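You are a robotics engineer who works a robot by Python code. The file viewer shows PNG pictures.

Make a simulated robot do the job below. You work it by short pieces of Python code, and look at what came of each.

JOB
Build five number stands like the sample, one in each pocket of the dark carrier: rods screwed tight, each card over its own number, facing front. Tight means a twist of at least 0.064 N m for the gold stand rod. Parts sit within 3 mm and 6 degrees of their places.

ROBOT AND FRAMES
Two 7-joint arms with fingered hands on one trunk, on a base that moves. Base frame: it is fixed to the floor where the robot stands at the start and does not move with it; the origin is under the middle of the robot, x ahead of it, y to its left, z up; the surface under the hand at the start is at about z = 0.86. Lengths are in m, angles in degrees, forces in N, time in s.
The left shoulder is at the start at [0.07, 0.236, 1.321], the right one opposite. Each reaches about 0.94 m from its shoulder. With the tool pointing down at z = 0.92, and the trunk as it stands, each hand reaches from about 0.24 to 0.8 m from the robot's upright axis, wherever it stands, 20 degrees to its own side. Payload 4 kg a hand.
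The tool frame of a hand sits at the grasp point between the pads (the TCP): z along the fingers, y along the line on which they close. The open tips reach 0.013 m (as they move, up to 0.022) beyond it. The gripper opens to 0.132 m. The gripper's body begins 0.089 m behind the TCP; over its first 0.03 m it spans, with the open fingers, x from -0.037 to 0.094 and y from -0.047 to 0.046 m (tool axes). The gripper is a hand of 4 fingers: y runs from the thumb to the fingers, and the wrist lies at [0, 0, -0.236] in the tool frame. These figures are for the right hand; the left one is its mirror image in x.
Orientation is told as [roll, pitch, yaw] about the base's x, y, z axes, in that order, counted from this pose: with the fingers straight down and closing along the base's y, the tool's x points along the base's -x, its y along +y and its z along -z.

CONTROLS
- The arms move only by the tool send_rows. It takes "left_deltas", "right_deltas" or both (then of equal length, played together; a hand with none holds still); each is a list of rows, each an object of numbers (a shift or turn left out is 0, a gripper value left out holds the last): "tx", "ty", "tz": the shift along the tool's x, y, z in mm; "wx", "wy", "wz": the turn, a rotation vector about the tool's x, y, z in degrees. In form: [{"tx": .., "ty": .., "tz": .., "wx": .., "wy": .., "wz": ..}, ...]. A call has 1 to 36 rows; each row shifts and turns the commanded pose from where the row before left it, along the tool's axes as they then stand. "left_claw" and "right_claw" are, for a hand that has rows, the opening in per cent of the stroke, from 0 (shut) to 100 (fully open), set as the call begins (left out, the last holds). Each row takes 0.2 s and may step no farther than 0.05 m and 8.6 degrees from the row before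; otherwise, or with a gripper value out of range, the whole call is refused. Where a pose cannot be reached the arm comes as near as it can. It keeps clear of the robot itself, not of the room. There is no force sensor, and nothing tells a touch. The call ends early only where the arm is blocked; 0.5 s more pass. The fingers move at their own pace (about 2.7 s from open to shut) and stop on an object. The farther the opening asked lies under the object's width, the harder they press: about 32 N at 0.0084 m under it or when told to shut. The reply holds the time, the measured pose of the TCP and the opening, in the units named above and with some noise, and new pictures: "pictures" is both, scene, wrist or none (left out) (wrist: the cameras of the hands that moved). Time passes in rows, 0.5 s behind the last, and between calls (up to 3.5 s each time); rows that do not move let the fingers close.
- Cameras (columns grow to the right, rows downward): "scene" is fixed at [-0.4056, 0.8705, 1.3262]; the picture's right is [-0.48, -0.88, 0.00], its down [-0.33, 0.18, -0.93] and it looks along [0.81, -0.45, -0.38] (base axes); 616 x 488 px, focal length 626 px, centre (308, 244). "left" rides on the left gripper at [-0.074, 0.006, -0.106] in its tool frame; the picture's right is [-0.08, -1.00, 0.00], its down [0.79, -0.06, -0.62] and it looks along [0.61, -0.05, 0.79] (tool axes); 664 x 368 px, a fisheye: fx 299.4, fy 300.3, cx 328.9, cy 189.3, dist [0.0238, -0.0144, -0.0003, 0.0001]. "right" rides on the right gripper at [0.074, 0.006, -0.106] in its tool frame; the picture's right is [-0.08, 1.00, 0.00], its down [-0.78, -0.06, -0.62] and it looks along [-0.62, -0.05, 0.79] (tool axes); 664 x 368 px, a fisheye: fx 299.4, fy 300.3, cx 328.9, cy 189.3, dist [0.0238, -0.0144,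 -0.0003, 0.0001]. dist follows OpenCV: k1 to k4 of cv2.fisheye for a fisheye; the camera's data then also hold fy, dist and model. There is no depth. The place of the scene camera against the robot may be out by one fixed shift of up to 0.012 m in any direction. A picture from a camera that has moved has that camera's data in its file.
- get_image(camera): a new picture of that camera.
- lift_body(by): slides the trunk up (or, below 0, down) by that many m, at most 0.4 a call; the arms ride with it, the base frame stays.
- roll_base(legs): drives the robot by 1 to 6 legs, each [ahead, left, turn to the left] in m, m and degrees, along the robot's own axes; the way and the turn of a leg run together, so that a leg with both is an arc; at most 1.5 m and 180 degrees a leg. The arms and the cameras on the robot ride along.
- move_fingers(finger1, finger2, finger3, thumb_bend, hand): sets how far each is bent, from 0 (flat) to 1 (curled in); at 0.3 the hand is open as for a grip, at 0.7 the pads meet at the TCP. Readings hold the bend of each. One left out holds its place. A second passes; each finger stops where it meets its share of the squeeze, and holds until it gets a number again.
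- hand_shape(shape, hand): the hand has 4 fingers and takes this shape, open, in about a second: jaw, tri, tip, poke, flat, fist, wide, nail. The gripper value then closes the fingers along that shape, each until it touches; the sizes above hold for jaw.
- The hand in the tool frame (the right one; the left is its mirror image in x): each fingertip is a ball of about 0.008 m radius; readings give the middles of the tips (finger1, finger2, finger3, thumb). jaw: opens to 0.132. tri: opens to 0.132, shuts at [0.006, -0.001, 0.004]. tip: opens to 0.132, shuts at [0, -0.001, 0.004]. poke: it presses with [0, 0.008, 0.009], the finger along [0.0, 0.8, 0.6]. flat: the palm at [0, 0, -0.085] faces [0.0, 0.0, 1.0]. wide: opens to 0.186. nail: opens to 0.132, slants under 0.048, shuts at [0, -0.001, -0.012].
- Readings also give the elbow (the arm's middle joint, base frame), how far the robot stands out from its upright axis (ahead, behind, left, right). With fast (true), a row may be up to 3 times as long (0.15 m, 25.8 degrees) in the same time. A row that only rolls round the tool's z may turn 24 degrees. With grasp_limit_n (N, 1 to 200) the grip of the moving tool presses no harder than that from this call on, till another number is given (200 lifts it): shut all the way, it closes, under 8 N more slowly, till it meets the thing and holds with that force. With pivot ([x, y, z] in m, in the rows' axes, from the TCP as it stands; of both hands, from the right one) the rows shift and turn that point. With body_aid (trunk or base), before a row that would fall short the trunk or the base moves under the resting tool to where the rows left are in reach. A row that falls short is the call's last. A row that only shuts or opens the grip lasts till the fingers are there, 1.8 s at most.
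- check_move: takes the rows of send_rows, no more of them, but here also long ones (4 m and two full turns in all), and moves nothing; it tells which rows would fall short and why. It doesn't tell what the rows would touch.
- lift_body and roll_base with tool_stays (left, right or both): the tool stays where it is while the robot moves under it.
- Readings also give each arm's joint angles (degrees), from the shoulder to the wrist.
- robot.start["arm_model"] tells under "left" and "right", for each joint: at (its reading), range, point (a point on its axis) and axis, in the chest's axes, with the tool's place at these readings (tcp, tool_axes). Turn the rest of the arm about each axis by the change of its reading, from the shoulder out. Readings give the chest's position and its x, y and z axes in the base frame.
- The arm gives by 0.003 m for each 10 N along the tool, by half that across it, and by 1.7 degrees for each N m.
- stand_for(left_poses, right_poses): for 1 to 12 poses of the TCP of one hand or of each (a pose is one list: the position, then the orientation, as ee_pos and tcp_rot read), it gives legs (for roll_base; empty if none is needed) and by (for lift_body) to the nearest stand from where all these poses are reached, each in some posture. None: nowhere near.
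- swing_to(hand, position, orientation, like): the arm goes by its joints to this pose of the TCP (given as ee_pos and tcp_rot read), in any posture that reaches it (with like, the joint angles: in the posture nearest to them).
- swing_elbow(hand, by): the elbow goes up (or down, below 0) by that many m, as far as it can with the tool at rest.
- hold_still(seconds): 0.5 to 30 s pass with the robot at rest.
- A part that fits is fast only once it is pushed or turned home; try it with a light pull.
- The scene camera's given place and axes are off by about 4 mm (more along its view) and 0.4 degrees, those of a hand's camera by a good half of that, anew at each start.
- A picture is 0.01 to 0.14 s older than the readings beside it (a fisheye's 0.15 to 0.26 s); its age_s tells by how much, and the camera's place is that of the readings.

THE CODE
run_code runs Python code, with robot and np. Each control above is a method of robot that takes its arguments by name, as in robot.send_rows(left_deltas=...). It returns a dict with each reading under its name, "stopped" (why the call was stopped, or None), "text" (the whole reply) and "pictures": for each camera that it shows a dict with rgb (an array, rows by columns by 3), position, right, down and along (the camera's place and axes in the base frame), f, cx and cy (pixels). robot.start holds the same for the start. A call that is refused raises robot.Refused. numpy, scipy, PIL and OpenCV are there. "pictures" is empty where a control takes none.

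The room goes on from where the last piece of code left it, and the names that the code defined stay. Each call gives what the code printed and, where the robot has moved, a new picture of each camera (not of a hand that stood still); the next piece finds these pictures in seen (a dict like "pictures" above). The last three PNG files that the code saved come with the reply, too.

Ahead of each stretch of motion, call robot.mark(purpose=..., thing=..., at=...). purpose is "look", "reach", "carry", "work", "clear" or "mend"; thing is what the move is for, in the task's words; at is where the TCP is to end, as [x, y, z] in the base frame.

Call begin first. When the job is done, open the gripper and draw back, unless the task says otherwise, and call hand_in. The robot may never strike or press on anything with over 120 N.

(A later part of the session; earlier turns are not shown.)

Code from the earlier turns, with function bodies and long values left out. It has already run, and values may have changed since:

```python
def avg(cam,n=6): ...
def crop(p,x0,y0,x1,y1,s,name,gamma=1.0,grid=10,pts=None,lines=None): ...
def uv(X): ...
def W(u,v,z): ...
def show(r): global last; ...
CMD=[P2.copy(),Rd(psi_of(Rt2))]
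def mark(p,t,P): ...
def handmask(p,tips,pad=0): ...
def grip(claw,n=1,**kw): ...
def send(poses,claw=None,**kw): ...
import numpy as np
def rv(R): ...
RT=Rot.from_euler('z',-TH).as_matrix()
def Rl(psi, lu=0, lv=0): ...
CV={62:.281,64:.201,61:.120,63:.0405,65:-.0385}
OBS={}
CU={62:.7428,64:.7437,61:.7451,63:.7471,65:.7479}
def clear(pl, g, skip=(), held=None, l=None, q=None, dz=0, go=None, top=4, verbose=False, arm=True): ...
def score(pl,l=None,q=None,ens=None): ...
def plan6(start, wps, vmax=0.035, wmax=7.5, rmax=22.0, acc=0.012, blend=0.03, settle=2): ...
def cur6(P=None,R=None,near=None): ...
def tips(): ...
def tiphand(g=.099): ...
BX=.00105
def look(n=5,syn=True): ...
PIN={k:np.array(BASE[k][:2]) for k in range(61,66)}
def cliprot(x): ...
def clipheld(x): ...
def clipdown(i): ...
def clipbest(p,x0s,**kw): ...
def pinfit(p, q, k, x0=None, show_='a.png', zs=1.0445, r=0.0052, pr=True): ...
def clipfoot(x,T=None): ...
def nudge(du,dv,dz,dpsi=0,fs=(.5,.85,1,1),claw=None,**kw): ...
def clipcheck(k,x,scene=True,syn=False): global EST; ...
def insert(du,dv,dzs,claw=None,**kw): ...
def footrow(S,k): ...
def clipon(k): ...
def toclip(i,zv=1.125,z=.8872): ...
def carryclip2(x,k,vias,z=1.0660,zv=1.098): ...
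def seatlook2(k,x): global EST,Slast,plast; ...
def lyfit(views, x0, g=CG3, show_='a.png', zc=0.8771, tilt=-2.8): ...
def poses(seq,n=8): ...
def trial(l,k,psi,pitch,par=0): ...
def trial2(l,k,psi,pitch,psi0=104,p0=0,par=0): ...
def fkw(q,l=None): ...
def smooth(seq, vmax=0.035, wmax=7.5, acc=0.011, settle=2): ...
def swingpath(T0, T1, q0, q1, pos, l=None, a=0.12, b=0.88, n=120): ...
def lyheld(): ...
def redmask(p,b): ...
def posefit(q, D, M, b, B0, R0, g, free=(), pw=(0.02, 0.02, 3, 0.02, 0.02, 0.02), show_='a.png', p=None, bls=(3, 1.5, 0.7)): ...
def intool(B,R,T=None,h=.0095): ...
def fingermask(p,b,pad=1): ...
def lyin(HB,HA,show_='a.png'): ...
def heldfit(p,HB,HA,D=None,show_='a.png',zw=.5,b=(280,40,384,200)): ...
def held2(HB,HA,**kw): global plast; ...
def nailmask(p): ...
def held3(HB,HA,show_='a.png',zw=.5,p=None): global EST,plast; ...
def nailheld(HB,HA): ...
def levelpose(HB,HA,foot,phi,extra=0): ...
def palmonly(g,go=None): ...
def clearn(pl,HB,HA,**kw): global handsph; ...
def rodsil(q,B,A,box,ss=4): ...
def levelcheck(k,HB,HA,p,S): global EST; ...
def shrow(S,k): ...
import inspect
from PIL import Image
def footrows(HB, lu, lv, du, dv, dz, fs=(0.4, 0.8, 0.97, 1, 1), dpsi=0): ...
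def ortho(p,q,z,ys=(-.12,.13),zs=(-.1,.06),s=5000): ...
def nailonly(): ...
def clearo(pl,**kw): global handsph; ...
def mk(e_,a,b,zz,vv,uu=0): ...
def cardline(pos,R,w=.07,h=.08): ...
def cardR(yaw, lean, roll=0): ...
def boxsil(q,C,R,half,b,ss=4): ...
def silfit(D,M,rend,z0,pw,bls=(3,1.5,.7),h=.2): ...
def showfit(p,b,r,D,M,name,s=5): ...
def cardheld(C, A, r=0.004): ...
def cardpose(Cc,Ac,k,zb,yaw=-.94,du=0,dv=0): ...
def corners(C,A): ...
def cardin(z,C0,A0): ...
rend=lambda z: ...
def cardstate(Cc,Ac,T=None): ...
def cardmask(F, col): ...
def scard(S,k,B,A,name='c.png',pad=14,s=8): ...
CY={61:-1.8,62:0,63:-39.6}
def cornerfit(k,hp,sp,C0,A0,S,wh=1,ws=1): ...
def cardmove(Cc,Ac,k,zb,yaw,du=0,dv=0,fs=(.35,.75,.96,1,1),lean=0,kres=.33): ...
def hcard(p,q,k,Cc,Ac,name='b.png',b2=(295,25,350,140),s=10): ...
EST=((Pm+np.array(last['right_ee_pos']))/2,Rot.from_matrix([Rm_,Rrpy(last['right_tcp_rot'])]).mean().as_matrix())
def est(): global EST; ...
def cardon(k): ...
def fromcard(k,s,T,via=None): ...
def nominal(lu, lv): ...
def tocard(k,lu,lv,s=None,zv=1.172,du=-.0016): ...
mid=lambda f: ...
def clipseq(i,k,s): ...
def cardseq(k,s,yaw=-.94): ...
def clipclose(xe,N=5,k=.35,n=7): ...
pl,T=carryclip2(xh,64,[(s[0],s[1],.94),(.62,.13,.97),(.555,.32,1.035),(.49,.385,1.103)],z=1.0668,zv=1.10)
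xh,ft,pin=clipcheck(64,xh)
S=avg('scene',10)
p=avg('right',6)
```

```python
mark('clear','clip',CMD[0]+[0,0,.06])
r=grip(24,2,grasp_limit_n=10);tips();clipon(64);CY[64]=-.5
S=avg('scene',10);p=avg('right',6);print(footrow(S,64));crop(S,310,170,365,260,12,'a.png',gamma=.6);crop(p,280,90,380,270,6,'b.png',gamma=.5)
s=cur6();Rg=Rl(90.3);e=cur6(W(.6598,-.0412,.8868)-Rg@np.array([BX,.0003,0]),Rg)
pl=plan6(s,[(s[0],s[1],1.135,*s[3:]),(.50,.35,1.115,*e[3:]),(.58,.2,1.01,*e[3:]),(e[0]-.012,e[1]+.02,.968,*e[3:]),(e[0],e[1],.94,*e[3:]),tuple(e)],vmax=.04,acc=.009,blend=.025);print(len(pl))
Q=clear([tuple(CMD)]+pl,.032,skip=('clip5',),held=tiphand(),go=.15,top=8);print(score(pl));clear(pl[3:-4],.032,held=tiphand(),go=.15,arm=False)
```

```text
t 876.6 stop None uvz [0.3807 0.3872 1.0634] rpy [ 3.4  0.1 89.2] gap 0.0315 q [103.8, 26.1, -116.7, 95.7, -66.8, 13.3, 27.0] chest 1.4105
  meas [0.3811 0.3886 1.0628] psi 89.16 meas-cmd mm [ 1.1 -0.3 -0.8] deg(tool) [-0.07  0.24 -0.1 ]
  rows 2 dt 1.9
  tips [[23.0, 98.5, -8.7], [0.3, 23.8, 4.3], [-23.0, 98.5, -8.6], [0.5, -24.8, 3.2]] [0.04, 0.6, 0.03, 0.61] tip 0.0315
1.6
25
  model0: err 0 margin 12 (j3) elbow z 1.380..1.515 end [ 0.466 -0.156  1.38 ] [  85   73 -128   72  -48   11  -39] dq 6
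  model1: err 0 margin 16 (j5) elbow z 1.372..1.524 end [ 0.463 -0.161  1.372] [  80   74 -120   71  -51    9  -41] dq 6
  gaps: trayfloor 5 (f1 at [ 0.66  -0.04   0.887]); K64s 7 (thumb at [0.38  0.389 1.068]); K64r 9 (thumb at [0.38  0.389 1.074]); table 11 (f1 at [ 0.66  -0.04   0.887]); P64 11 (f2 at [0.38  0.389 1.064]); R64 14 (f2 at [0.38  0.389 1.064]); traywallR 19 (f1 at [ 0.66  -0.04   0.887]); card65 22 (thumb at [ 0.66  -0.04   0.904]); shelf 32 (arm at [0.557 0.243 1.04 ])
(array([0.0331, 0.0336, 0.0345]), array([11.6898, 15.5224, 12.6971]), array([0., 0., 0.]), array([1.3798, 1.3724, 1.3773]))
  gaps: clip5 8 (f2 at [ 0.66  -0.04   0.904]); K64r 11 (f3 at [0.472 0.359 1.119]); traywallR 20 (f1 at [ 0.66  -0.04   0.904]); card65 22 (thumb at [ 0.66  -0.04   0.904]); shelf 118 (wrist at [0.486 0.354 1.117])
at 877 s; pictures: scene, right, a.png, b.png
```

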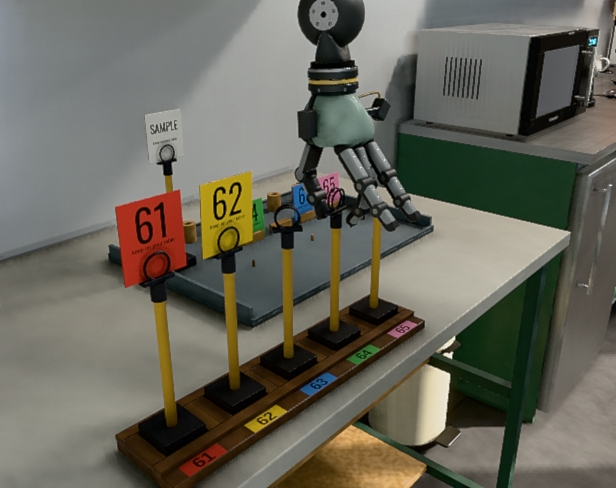

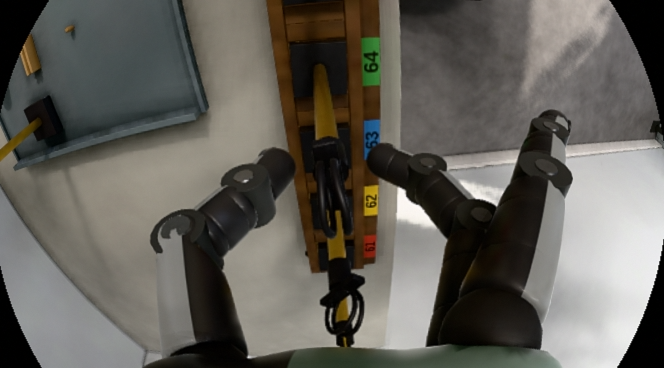

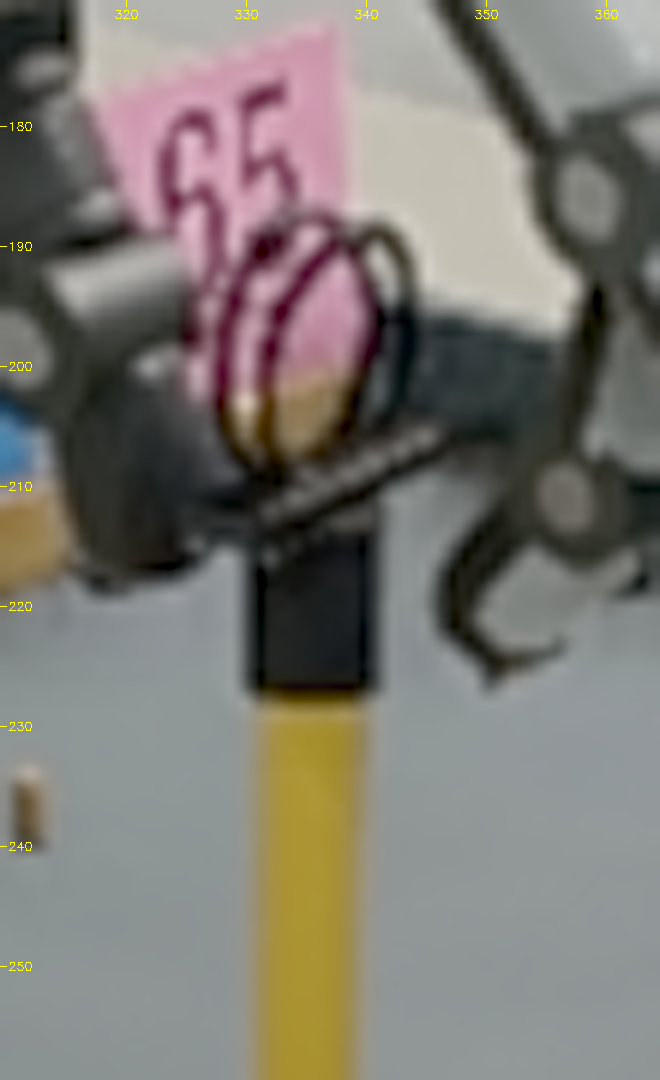

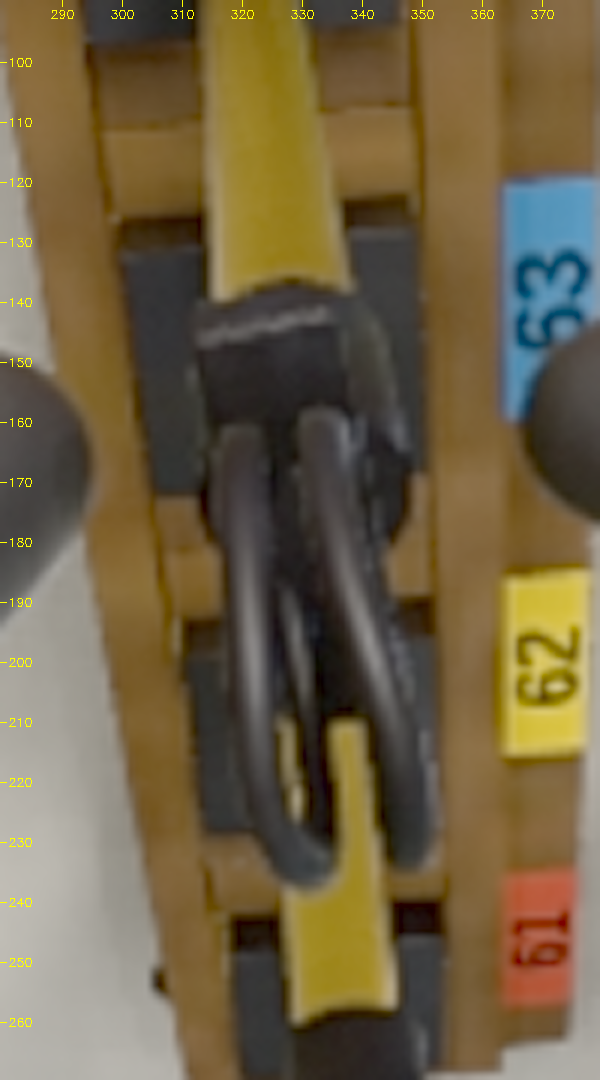

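```python
handmask(p,last['right_fingertips']);est()
x64=clipbest(p,[xh+[0,.5,1,0,0,w] for w in(-6,-3,3,6)]);ft=clipfoot(x64)
A=RT@EST[1]@cliprot(x64);print(np.round(A,3))
pl=plan6(s,[(s[0],s[1],1.14,*s[3:]),(.50,.35,1.122,*e[3:]),(.58,.2,1.01,*e[3:]),(e[0]-.012,e[1]+.02,.968,*e[3:]),(e[0],e[1],.94,*e[3:]),tuple(e)],vmax=.04,acc=.009,blend=.025);print(score(pl))
Image.open('b.png').save('d.png')
mark('reach','clip',pl[-1][0])
r=send(pl);tips();p,q,xe=clipdown(5);S=avg('scene',8);print(footrow(S,64),footrow(S,63))
```

```text
in hand [-0.3 -0.6  4.9  3.4 -0.  -6.2] foot [-0.4 -1.3 17.4] n [ 9 69 38  1  5  2] rms 0.56 {}
  foot [0.3812 0.3883 1.0456] lean u,v [-0.  -0.1] yaw 5.4
[[ 0.093  0.996 -0.   ]
 [-0.996  0.093 -0.002]
 [-0.002  0.001  1.   ]]
(array([0.0332, 0.0333, 0.0344]), array([11.5586, 15.738 , 12.3274]), array([0., 0., 0.]), array([1.3798, 1.3725, 1.3773]))
t 882.5 stop None uvz [ 0.6611 -0.042   0.8857] rpy [ 0.1 -0.  90.4] gap 0.0316 q [82.7, 72.9, -124.8, 71.2, -49.2, 10.4, -40.1] chest 1.4092
  meas [ 0.6625 -0.0398  0.8863] psi 90.25 meas-cmd mm [ 2.4  0.4 -0.5] deg(tool) [-0.12  0.    0.05]
  rows 25 dt 5.9
  tips [[22.7, 100.8, -11.2], [0.3, 23.8, 4.3], [-23.1, 102.5, -11.6], [0.5, -24.8, 3.2]] [0.02, 0.6, 0.01, 0.61] tip 0.0316
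  in hand [ 0.6  1.1  3.5 -0.1 -0.1 -0.5] foot [ 0.6  1.1 16. ] n [11 67 43  2  5  2] rms 0.46 {}
  clip at [ 0.6609 -0.0418  0.87    1.6514] tool [0.9 0.9 3.5] est [ 0.6618 -0.0409  0.886  90.3227 -0.1123 -0.0022]
1.55 2.15
at 882 s; pictures: scene, right, d.png, b.png
```

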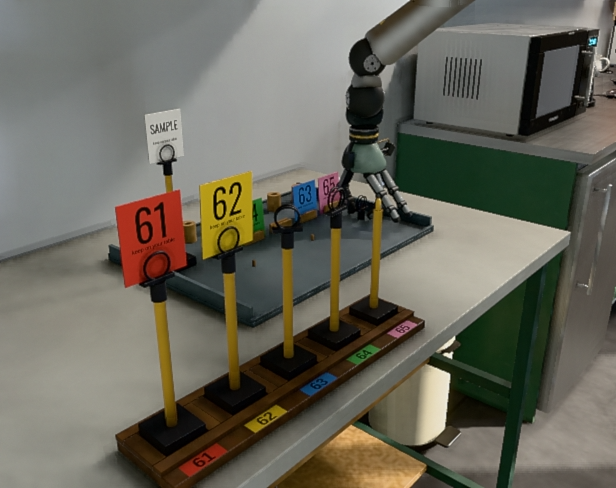

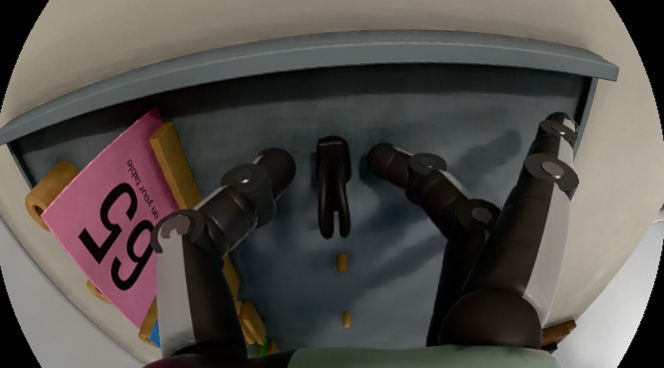

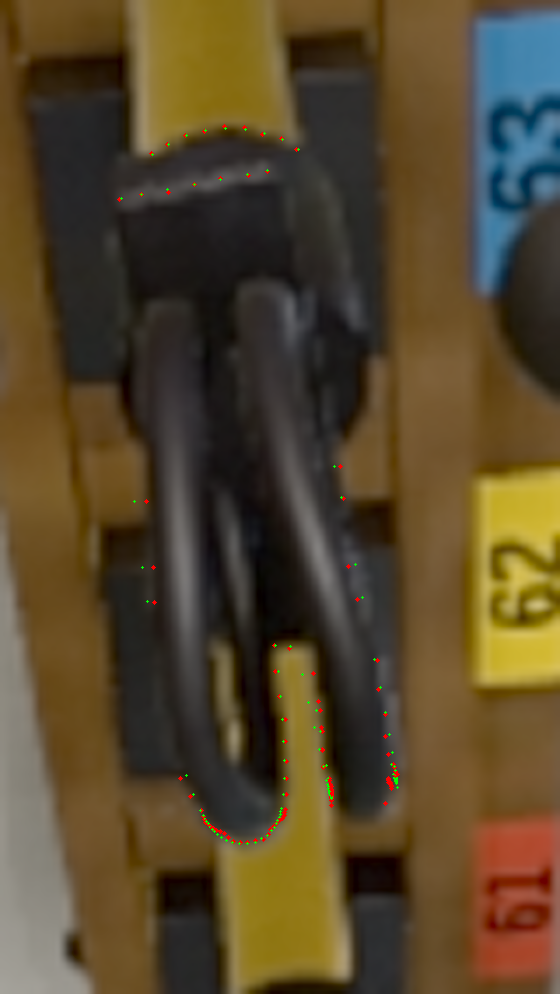

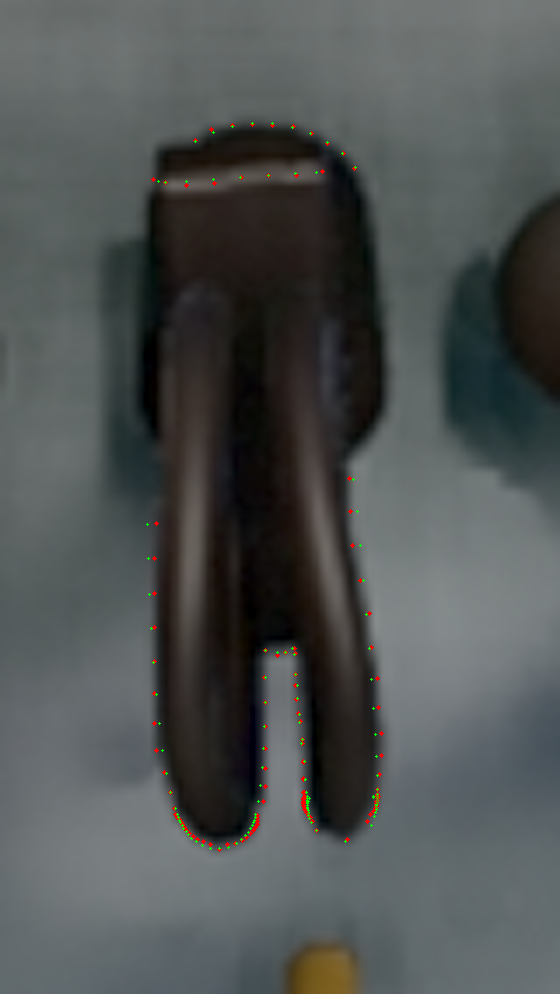

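```python
CY[64]=5.4;PIN[64]=np.array([.3813,.388])
p,xc=clipclose(xe,n=6)
xh=xc.copy();xh[3]=3.1;xh[1]=-1.2;s=cur6();PIN[65]=np.array([.3795,.2978])
pl,T=carryclip2(xh,65,[(s[0],s[1],.94),(.62,.05,.97),(.555,.235,1.035),(.49,.295,1.103)],z=1.0660,zv=1.10);print(len(pl),[np.round(uv(x[0]),3).tolist() for x in pl[:6]])
Q=clear([tuple(CMD)]+pl,.014,skip=('clip5','trayfloor','table'),held=np.vstack([tiphand(.093),clipheld(xh)]),go=.15,top=7);print(score(pl))
```

```text
t 885.0 stop None uvz [ 0.6594 -0.0418  0.8869] rpy [ 0.1  0.  90.3] gap 0.0106 q [82.8, 73.0, -124.8, 71.6, -49.3, 10.1, -40.0] chest 1.4092
  meas [ 0.6595 -0.0387  0.8863] psi 90.23 meas-cmd mm [-0.2  1.5 -0.5] deg(tool) [-0.04  0.06  0.08]
  rows 6 dt 2.5
  tips [[22.5, 82.5, 1.1], [-0.5, 13.9, 4.4], [-23.2, 83.9, 1.5], [0.3, -13.1, 3.6]] [0.21, 0.66, 0.2, 0.67] tip 0.0106
  in hand [ 1.   0.3  3.8  3.2  0.5 -0.1] foot [ 1.1 -0.4 16.3] n [13 43 42  2  5  2] rms 0.44 {}
22 [[0.66, -0.04, 0.892], [0.66, -0.04, 0.906], [0.659, -0.038, 0.928], [0.65, -0.019, 0.947], [0.636, 0.014, 0.958], [0.622, 0.047, 0.969]]
  model0: err 0 margin 7 (j5) elbow z 1.374..1.482 end [0.478 0.035 1.478] [ 107   40 -115  114  -70    9   30] dq 6
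  model1: err 0 margin 12 (j5) elbow z 1.374..1.495 end [0.477 0.036 1.484] [ 108   40 -117  114  -69    9   31] dq 6
  gaps: P65 2 (HELD at [0.379 0.299 1.082]); R65 18 (HELD at [0.379 0.299 1.082]); traywallR 18 (f1 at [ 0.66  -0.04   0.887]); card65 24 (thumb at [ 0.66  -0.04   0.906]); shelf 35 (arm at [0.503 0.282 1.088]); block65 37 (thumb at [ 0.66  -0.04   0.887]); lip 42 (HELD at [ 0.66  -0.04   0.887])
(array([0.0353, 0.0346, 0.0337]), array([ 7.5504, 11.7876, 13.8206]), array([0., 0., 0.]), array([1.4782, 1.4838, 1.4826]))
at 885 s; pictures: scene, right, b.png
```

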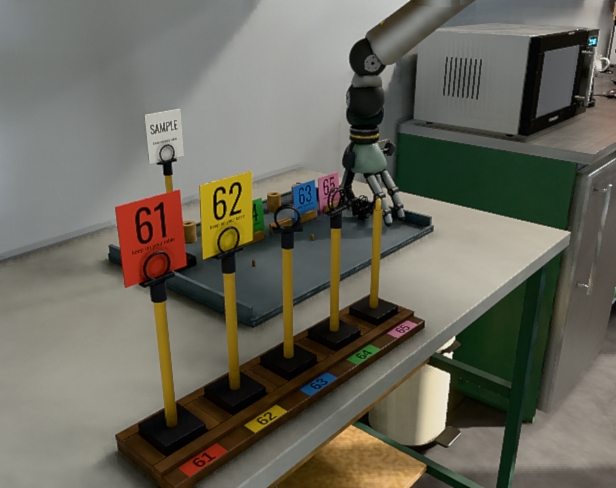

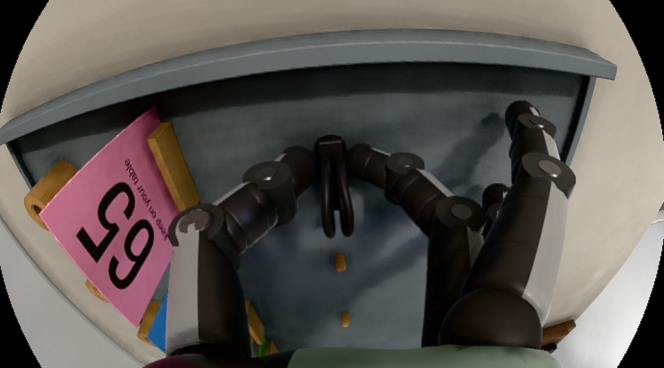

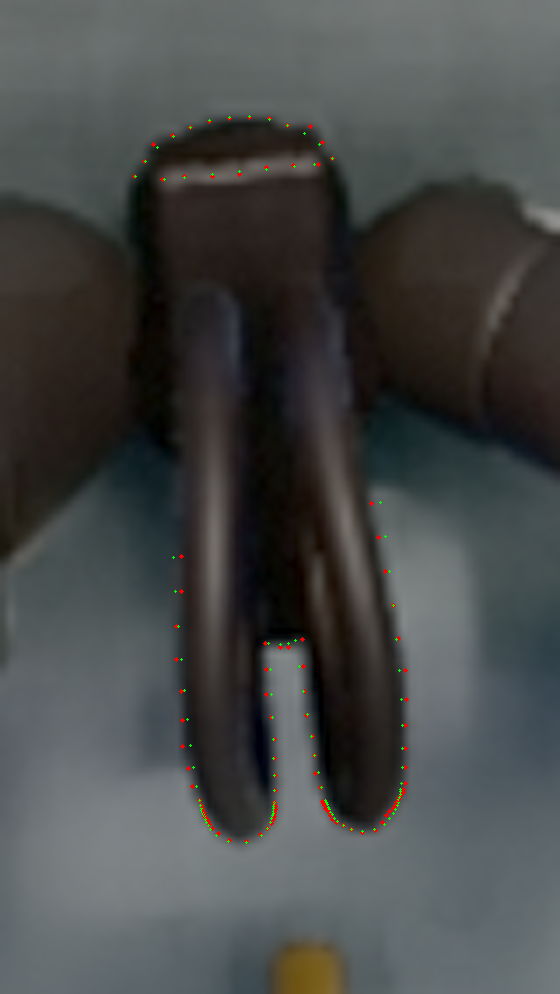

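```python
xh=xc.copy()
pl,T=carryclip2(xh,65,[(s[0],s[1],.94),(.62,.05,.97),(.555,.235,1.035),(.49,.295,1.103)],z=1.0665,zv=1.10);print(score(pl))
mark('carry','clip',T[0]-[0,0,.018])
r=send(pl);tips();OBS.pop('clip5');OBS['peg5']=('c',np.array([.661,-.042]),.003,.87,.88)
xh,ft,pin=clipcheck(65,xh)
```

```text
(array([0.0353, 0.0345, 0.0337]), array([ 7.5754, 11.7957, 13.843 ]), array([0., 0., 0.]), array([1.4782, 1.4837, 1.4828]))
t 890.6 stop None uvz [0.3796 0.2977 1.0841] rpy [ 3.3 -0.6 88.8] gap 0.0106 q [108.2, 40.9, -116.6, 114.4, -69.1, 9.0, 30.3] chest 1.4097
  meas [0.3803 0.2979 1.0826] psi 88.77 meas-cmd mm [ 0.3 -0.8 -0.2] deg(tool) [-0.04 -0.11  0.1 ]
  rows 22 dt 5.6
  tips [[22.9, 81.4, 2.2], [-0.5, 13.9, 4.4], [-23.0, 81.2, 1.0], [0.4, -14.9, 4.2]] [0.22, 0.67, 0.22, 0.67] tip 0.0106
  in hand [ 0.6 -0.3  3.8  4.5 -0.6  1.1] foot [ 0.4 -1.3 16.3] n [ 7 32 38  2  5  2] rms 0.61 {}
  foot [0.3803 0.2975 1.067 ] lean u,v [-1.2 -1.1] yaw -2.3
  pin [0.3799 0.2979 0.0047] n 58 9 rms 0.38
  pin - foot mm [-0.4  0.3]
  cmd [ 0.38    0.2988  1.0828 88.8601 -3.2215  0.5263] est [ 0.3799  0.2978  1.0833 88.7861 -3.2732  0.654 ]
at 891 s; pictures: scene, right, b.png, a.png, c.png
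```

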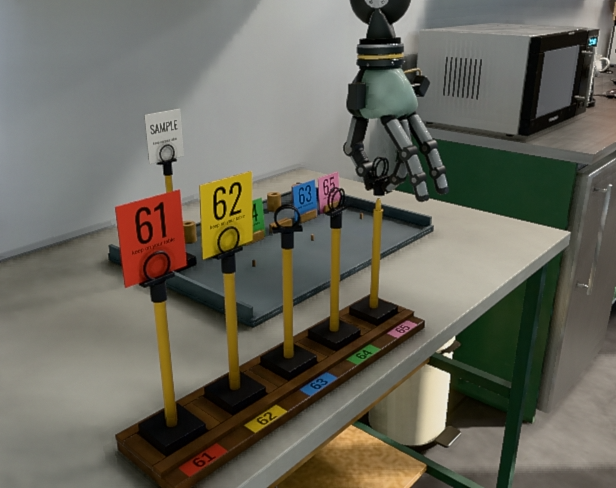

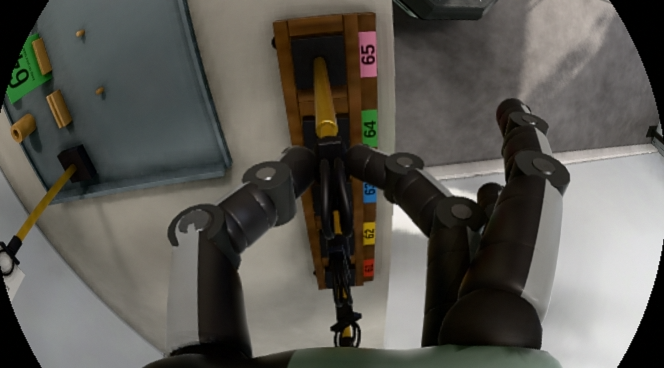

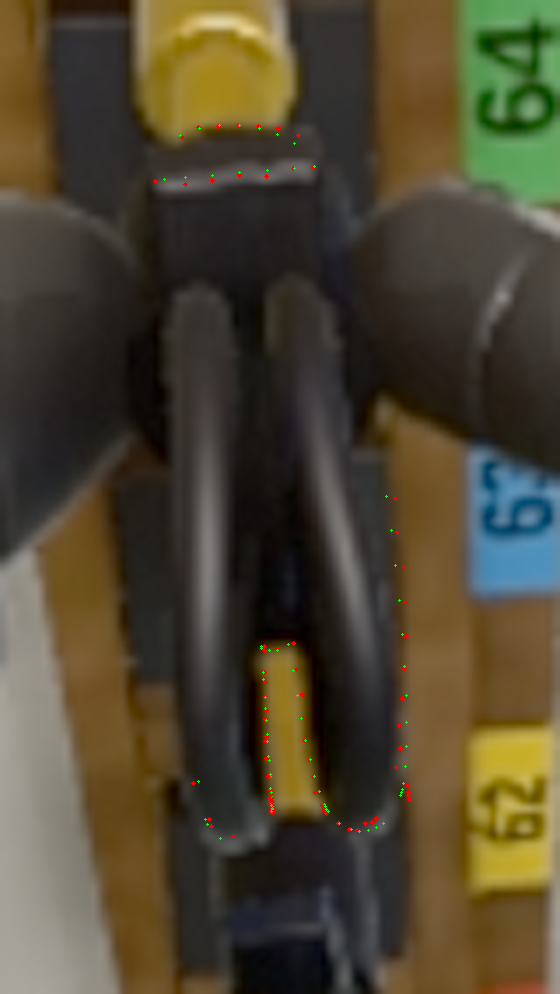

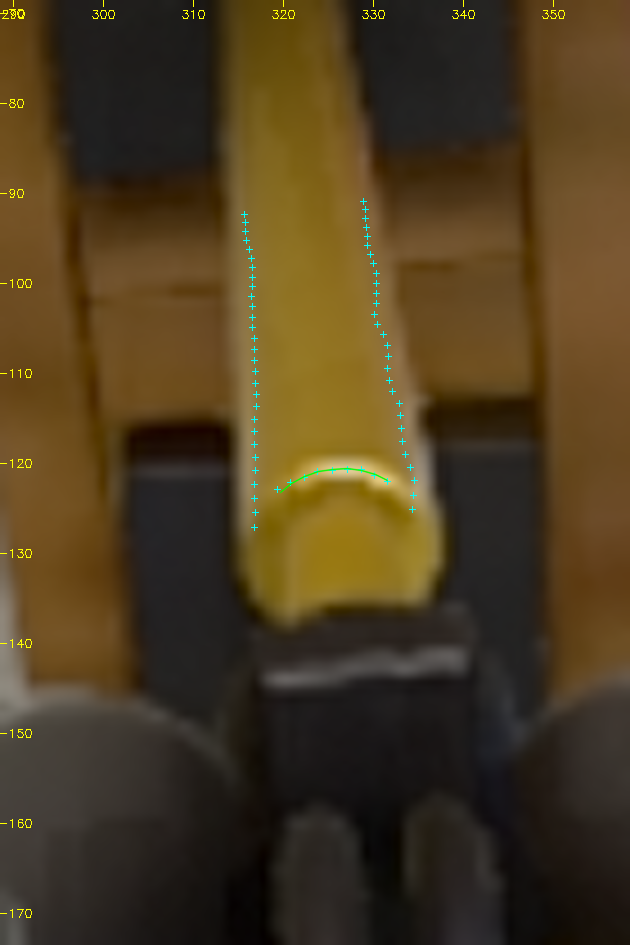

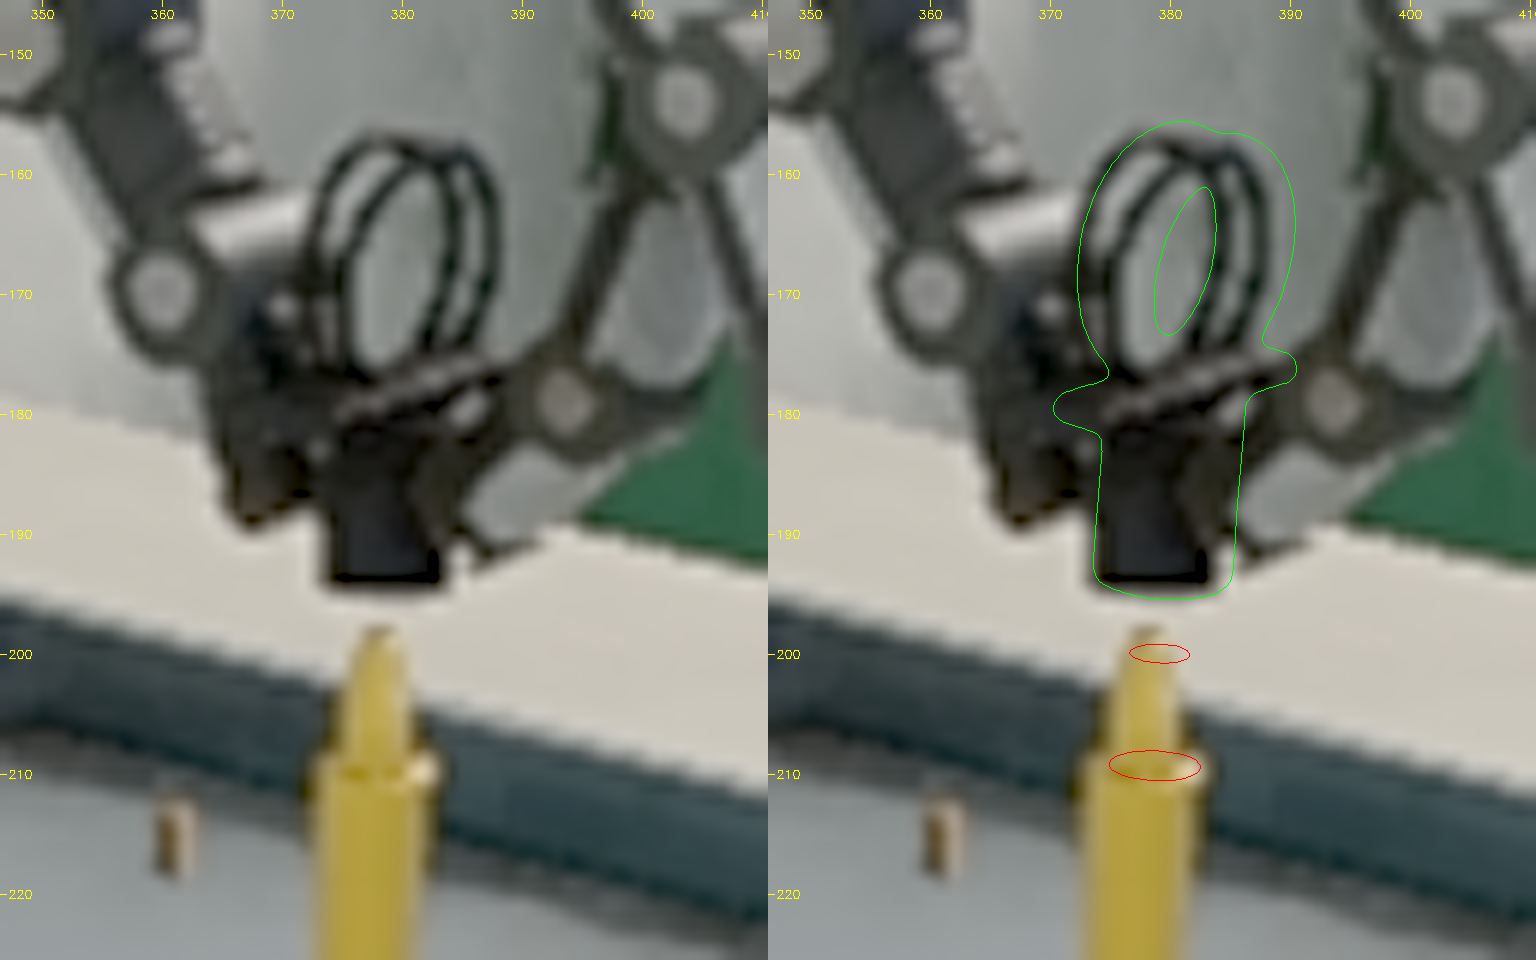

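```python
PIN[65]=np.array([.3799,.2979])
r=insert(-.0004,.0004,[.003,.007,.011,.015,.0185,.0205,.0205]);tips()
S=avg('scene',10);p=avg('right',6);print(footrow(S,65));crop(S,350,155,405,245,12,'a.png',gamma=.6);crop(p,280,90,380,270,6,'b.png',gamma=.5);
```

```text
t 892.0 stop None uvz [0.3793 0.2995 1.0626] rpy [ 3.3 -0.6 88.8] gap 0.0107 q [105.8, 40.4, -117.4, 113.4, -67.6, 6.8, 29.7] chest 1.4097
  meas [0.3797 0.2992 1.0636] psi 88.64 meas-cmd mm [ 0.1 -0.   1.3] deg(tool) [ 0.15 -0.06  0.23]
  rows 7 dt 1.4
  tips [[22.9, 81.4, 2.2], [-0.5, 13.9, 4.4], [-23.0, 81.2, 1.0], [0.4, -14.9, 4.2]] [0.22, 0.67, 0.22, 0.67] tip 0.0107
0.7
at 892 s; pictures: scene, right, a.png, b.png
```

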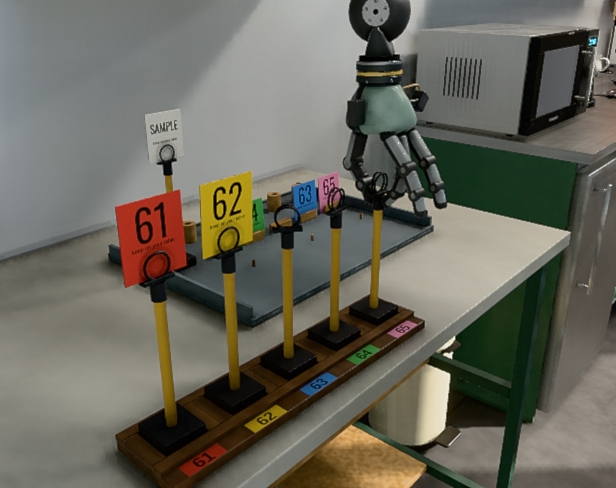

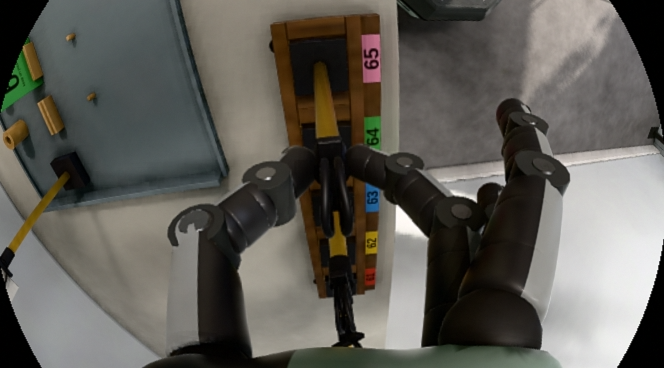

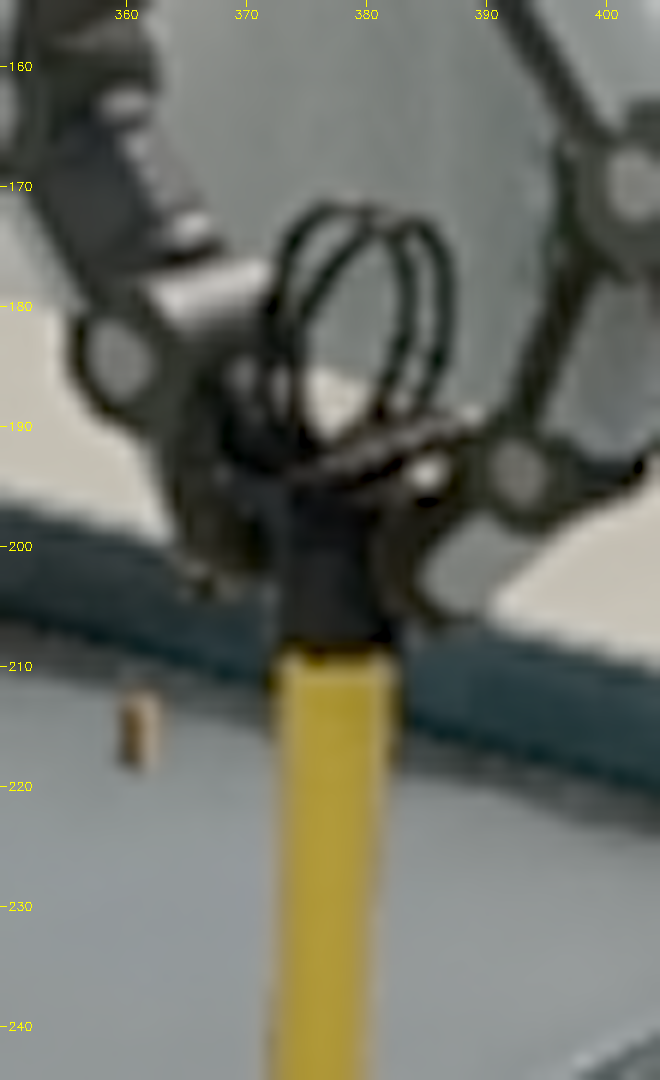

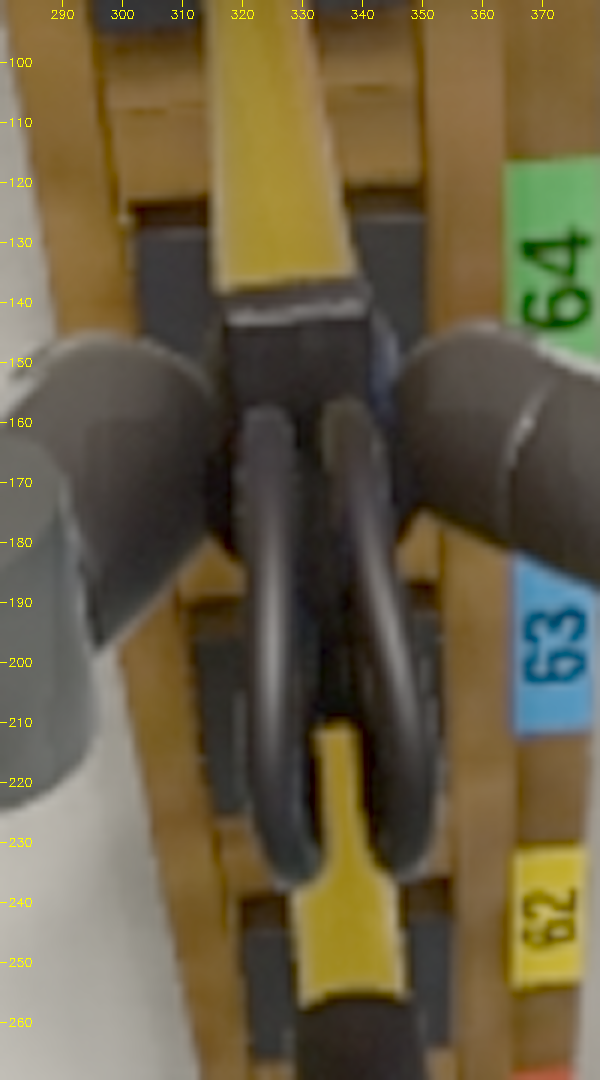

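```python
mark('clear','clip',CMD[0]+[0,0,.07])
r=show(robot.hand_shape(shape='jaw',hand='right'));tips();clipon(65)
S=avg('scene',10);p=avg('right',6);print(footrow(S,65));handmask(p,last['right_fingertips']);est()
x65=clipbest(p,[xh+[0,.5,1,-1,0,w] for w in(-6,-3,0,3,6)]);ft=clipfoot(x65);crop(S,350,155,405,245,12,'a.png',gamma=.6)
lu,lv=-1,9;s=cur6();R_=Rl(90.8,lu,lv);e=np.r_[RT@(W(CU[63]-.0006,CV[63]-.001,.9275)-R_@[0,-.003,.005]),90.8,lu,lv];mid=lambda f:s[3:]+f*(e[3:]-s[3:])
a=plan6(s,[(s[0],s[1],1.13,*s[3:]),(.48,.27,1.11,*mid(.2)),(.60,.17,1.015,*mid(.7)),(e[0]-.03,e[1]+.015,.985,*e[3:]),(e[0],e[1],.975,*e[3:]),tuple(e)],vmax=.04,acc=.009,blend=.03)
Q=clear([tuple(CMD)]+a,.028,skip=('card63',),top=6);print(score(a),len(a));clear(a[:9],.13,arm=False);clear(a[3:9],.09,arm=False);print([np.round(uv(x[0]),3).tolist() for x in a[:9]])
```

```text
t 892.9 stop None uvz [0.3794 0.2995 1.063 ] rpy [ 3.3 -0.6 88.8] gap 0.1315 q [105.8, 40.5, -117.3, 113.5, -67.6, 6.9, 29.7] chest 1.4097
  tips [[23.0, 73.8, 5.2], [0.3, 66.9, 8.1], [-22.7, 75.4, 5.1], [0.6, -70.0, 6.2]] [0.3, 0.35, 0.29, 0.31] jaw 0.1315
1.55
  in hand [ 0.4  0.3  4.9  3.4  0.2 -0.6] foot [ 0.4 -0.4 17.4] n [ 9 39 41  2  5  2] rms 0.47 {}
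  foot [0.379  0.2991 1.046 ] lean u,v [-0.2 -0.4] yaw -0.7
  model0: err 0 margin 12 (j5) elbow z 1.370..1.507 end [ 0.486 -0.075  1.37 ] [  84   59 -126   46  -49   32  -44] dq 9
  model1: err 0 margin 14 (j5) elbow z 1.364..1.517 end [ 0.485 -0.075  1.364] [  82   59 -121   45  -52   30  -47] dq 10
  gaps: K65s 6 (thumb at [0.38  0.299 1.067]); K65r 8 (f2 at [0.382 0.298 1.107]); P65 10 (f2 at [0.38  0.299 1.062]); R65 12 (f2 at [0.38  0.299 1.062]); card65 23 (f1 at [0.744 0.039 0.949]); block63 33 (f1 at [0.744 0.039 0.932]); shelf 34 (arm at [0.537 0.222 1.065])
(array([0.0346, 0.0345, 0.034 ]), array([12.3302, 14.4609, 12.9567]), array([0., 0., 0.]), array([1.3698, 1.3642, 1.3676])) 22
  gaps: K65r 7 (f3 at [0.465 0.273 1.111]); K65s 34 (f3 at [0.472 0.27  1.109]); P65 42 (f3 at [0.472 0.27  1.109]); R65 57 (f3 at [0.478 0.267 1.106]); shelf 126 (wrist at [0.485 0.264 1.104])
  gaps: K65r 11 (f2 at [0.445 0.28  1.117]); K65s 39 (f3 at [0.459 0.275 1.113]); P65 48 (f3 at [0.445 0.28  1.117]); K64r 56 (f3 at [0.408 0.291 1.122]); shelf 126 (wrist at [0.485 0.264 1.104])
[[0.38, 0.299, 1.067], [0.38, 0.299, 1.079], [0.38, 0.299, 1.101], [0.387, 0.297, 1.121], [0.415, 0.289, 1.123], [0.452, 0.278, 1.116], [0.485, 0.264, 1.104], [0.512, 0.244, 1.085], [0.537, 0.222, 1.065]]
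at 893 s; pictures: scene, right, b.png, a.png
```

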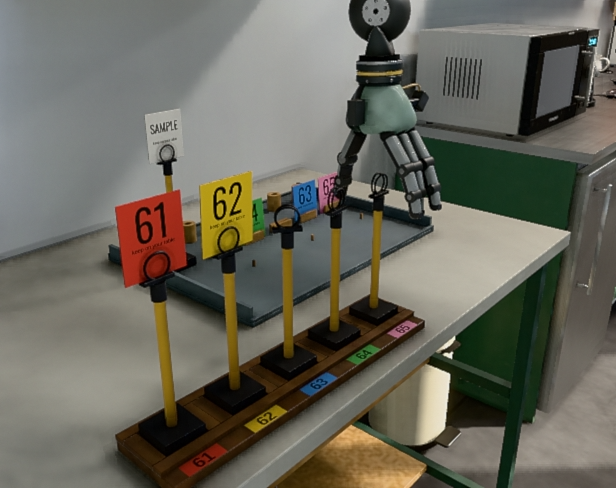

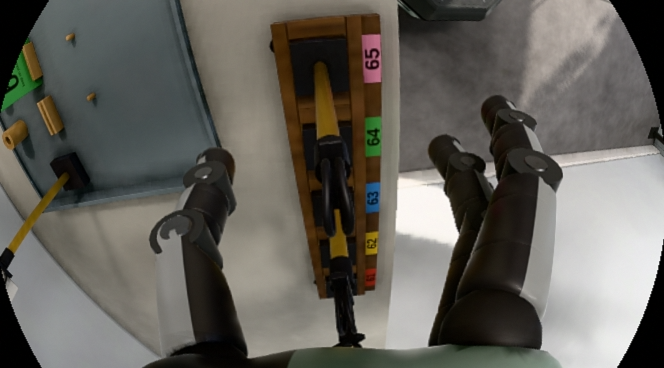

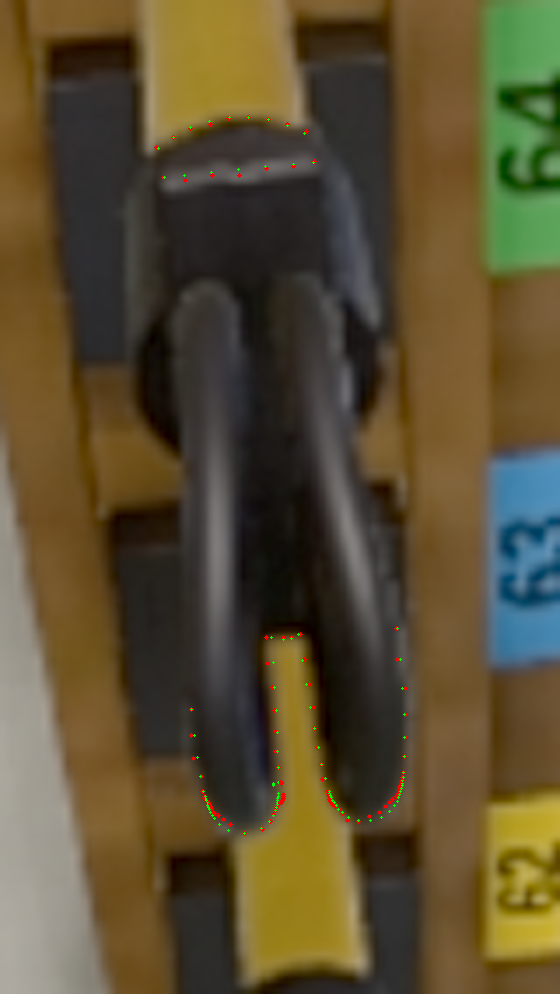

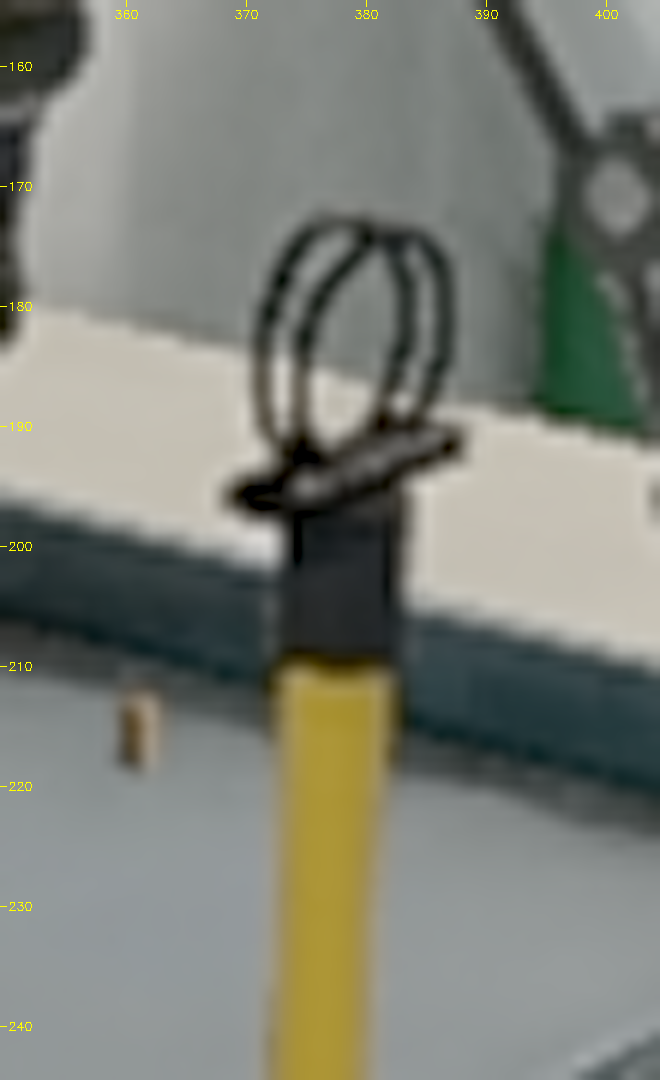

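```python
CY[65]=-.7;PIN[65]=np.array([.3795,.2985])
a=plan6(s,[(s[0],s[1],1.142,*s[3:]),(.48,.27,1.122,*mid(.2)),(.60,.17,1.015,*mid(.7)),(e[0]-.03,e[1]+.015,.985,*e[3:]),(e[0],e[1],.975,*e[3:]),tuple(e)],vmax=.04,acc=.009,blend=.03)
print(score(a));clear(a[:9],.13,arm=False,top=2)
mark('reach','card 63',a[-1][0])
r=send(a,22,grasp_limit_n=10);tips()
p,q=look(8);S=avg('scene',8);print([footrow(S,k) for k in(61,62,63,64,65)])
crop(p,280,30,360,260,5,'a.png',gamma=.8);
```

```text
(array([0.0353, 0.0353, 0.0344]), array([11.558 , 14.4489, 12.0765]), array([0.0001, 0.    , 0.    ]), array([1.3701, 1.3644, 1.3677]))
  gaps: K65r 18 (f3 at [0.467 0.272 1.122]); K65s 45 (f3 at [0.486 0.263 1.114]); shelf 116 (wrist at [0.48  0.267 1.118])
t 898.2 stop None uvz [0.7459 0.0373 0.9332] rpy [ 0.8 -9.  90.7] gap 0.0298 q [82.3, 58.8, -122.7, 45.2, -51.0, 30.6, -46.0] chest 1.4091
  meas [0.7449 0.0394 0.9337] psi 90.71 meas-cmd mm [1.3 0.7 1.2] deg(tool) [ 0.02 -0.03  0.16]
  rows 22 dt 5.3
  tips [[23.1, 22.7, 5.0], [0.2, 23.7, 5.0], [-23.4, 21.9, 5.2], [1.0, -24.3, 3.6]] [0.61, 0.61, 0.62, 0.61] jaw 0.0298
[np.float64(3.05), np.float64(2.75), np.float64(2.15), np.float64(1.55), np.float64(1.55)]
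at 898 s; pictures: scene, right, a.png
```

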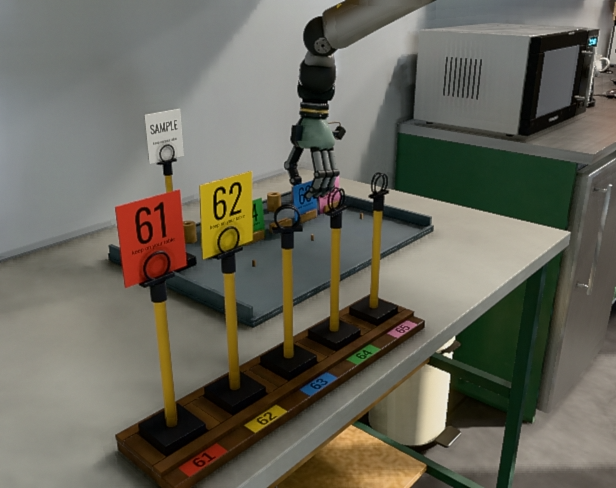

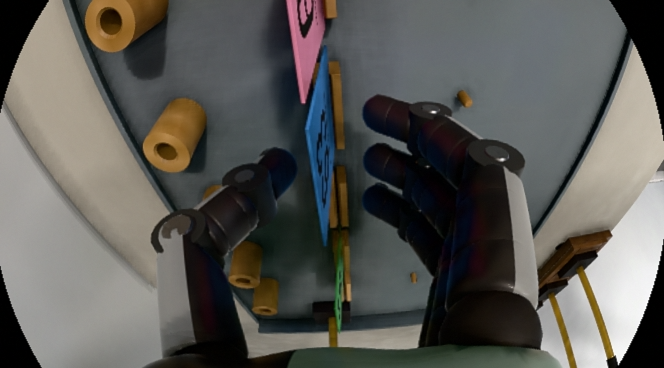

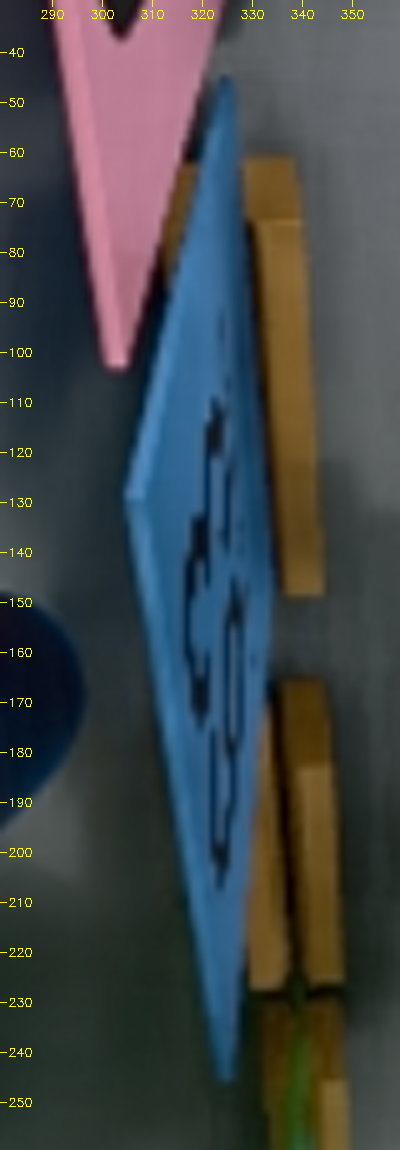

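```python
r=grip(0,2,grasp_limit_n=10);tips();p,q=look(6);crop(p,280,30,360,260,5,'a.png',gamma=.8)
Cc,Ac=nominal(lu,lv);Cc=Cc+[.0005,.001,.001]
T=cardpose(Cc,Ac,63,1.107,yaw=-39.6);s=cur6();e=cur6(*T);print(np.round(e,4))
b=fromcard(63,s,T,[(.70,.06,.998),(.57,.33,1.06),(.44,.465,1.178)])
Q=clear([tuple(CMD)]+b,.002,skip=('card63','block63','trayfloor','table'),held=cardheld(Cc,Ac),top=6);print(score(b),len(b),max(np.degrees(np.linalg.norm(rv(y[1]@x[1].T))) for x,y in zip(b[:-1],b[1:])))
turn=[cardpose(Cc,Ac,63,1.0695,yaw=y) for y in np.linspace(-39.6,0,8)];Q=clear(b+turn,.002,skip=('card63','block63','trayfloor','table','K63r','K63s','P63'),held=cardheld(Cc,Ac),top=6)
```

```text
t 900.3 stop None uvz [0.7459 0.0375 0.9331] rpy [ 0.9 -9.  90.7] gap 0.0 q [82.2, 58.8, -122.7, 45.2, -51.0, 30.6, -46.0] chest 1.4091
  meas [0.7447 0.0394 0.9336] psi 90.71 meas-cmd mm [0.6 0.9 0.8] deg(tool) [-0.06 -0.05  0.13]
  rows 2 dt 2.1
  tips [[23.5, 7.5, 5.4], [0.4, 7.0, 5.7], [-23.0, 7.5, 5.2], [0.0, -6.3, 2.8]] [0.7, 0.7, 0.7, 0.7] jaw 0.0
[ 0.3802  0.4789  1.1713 50.9991  2.3591  9.705 ]
  model0: err 0 margin 8 (j5) elbow z 1.365..1.514 end [0.425 0.148 1.514] [ 110   19 -108   88  -72   13   66] dq 11
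  model1: err 0 margin 13 (j5) elbow z 1.365..1.523 end [0.422 0.148 1.523] [ 111   19 -111   89  -69   14   67] dq 10
  gaps: card65 6 (HELD at [0.744 0.039 0.933]); K63r 9 (HELD at [0.38  0.479 1.171]); block65 16 (HELD at [0.744 0.039 0.933]); block61 19 (HELD at [0.744 0.039 0.937]); C62 29 (f3 at [0.38  0.479 1.171]); K63s 38 (HELD at [0.38  0.479 1.171]); shelf 42 (arm at [0.528 0.374 1.098])
(array([0.0448, 0.0418, 0.0395]), array([ 8.0206, 13.4016, 13.9376]), array([0.0001, 0.    , 0.    ]), array([1.5143, 1.5226, 1.5197])) 25 7.01850660574488
  model0: err 0 margin 8 (j5) elbow z 1.367..1.514 end [0.431 0.147 1.498] [ 107   20 -113   85  -65   18   24] dq 11
  model1: err 0 margin 13 (j5) elbow z 1.367..1.523 end [0.426 0.148 1.512] [ 110   19 -117   86  -61   20   26] dq 10
  gaps: card65 6 (HELD at [0.744 0.039 0.937]); C62 13 (f3 at [0.38  0.479 1.134]); block65 16 (HELD at [0.744 0.039 0.937]); block61 19 (HELD at [0.744 0.039 0.937]); R63 23 (HELD at [0.38  0.479 1.134]); K62r 36 (HELD at [0.38  0.478 1.134]); shelf 42 (arm at [0.528 0.374 1.098])
at 900 s; pictures: scene, right, a.png
```

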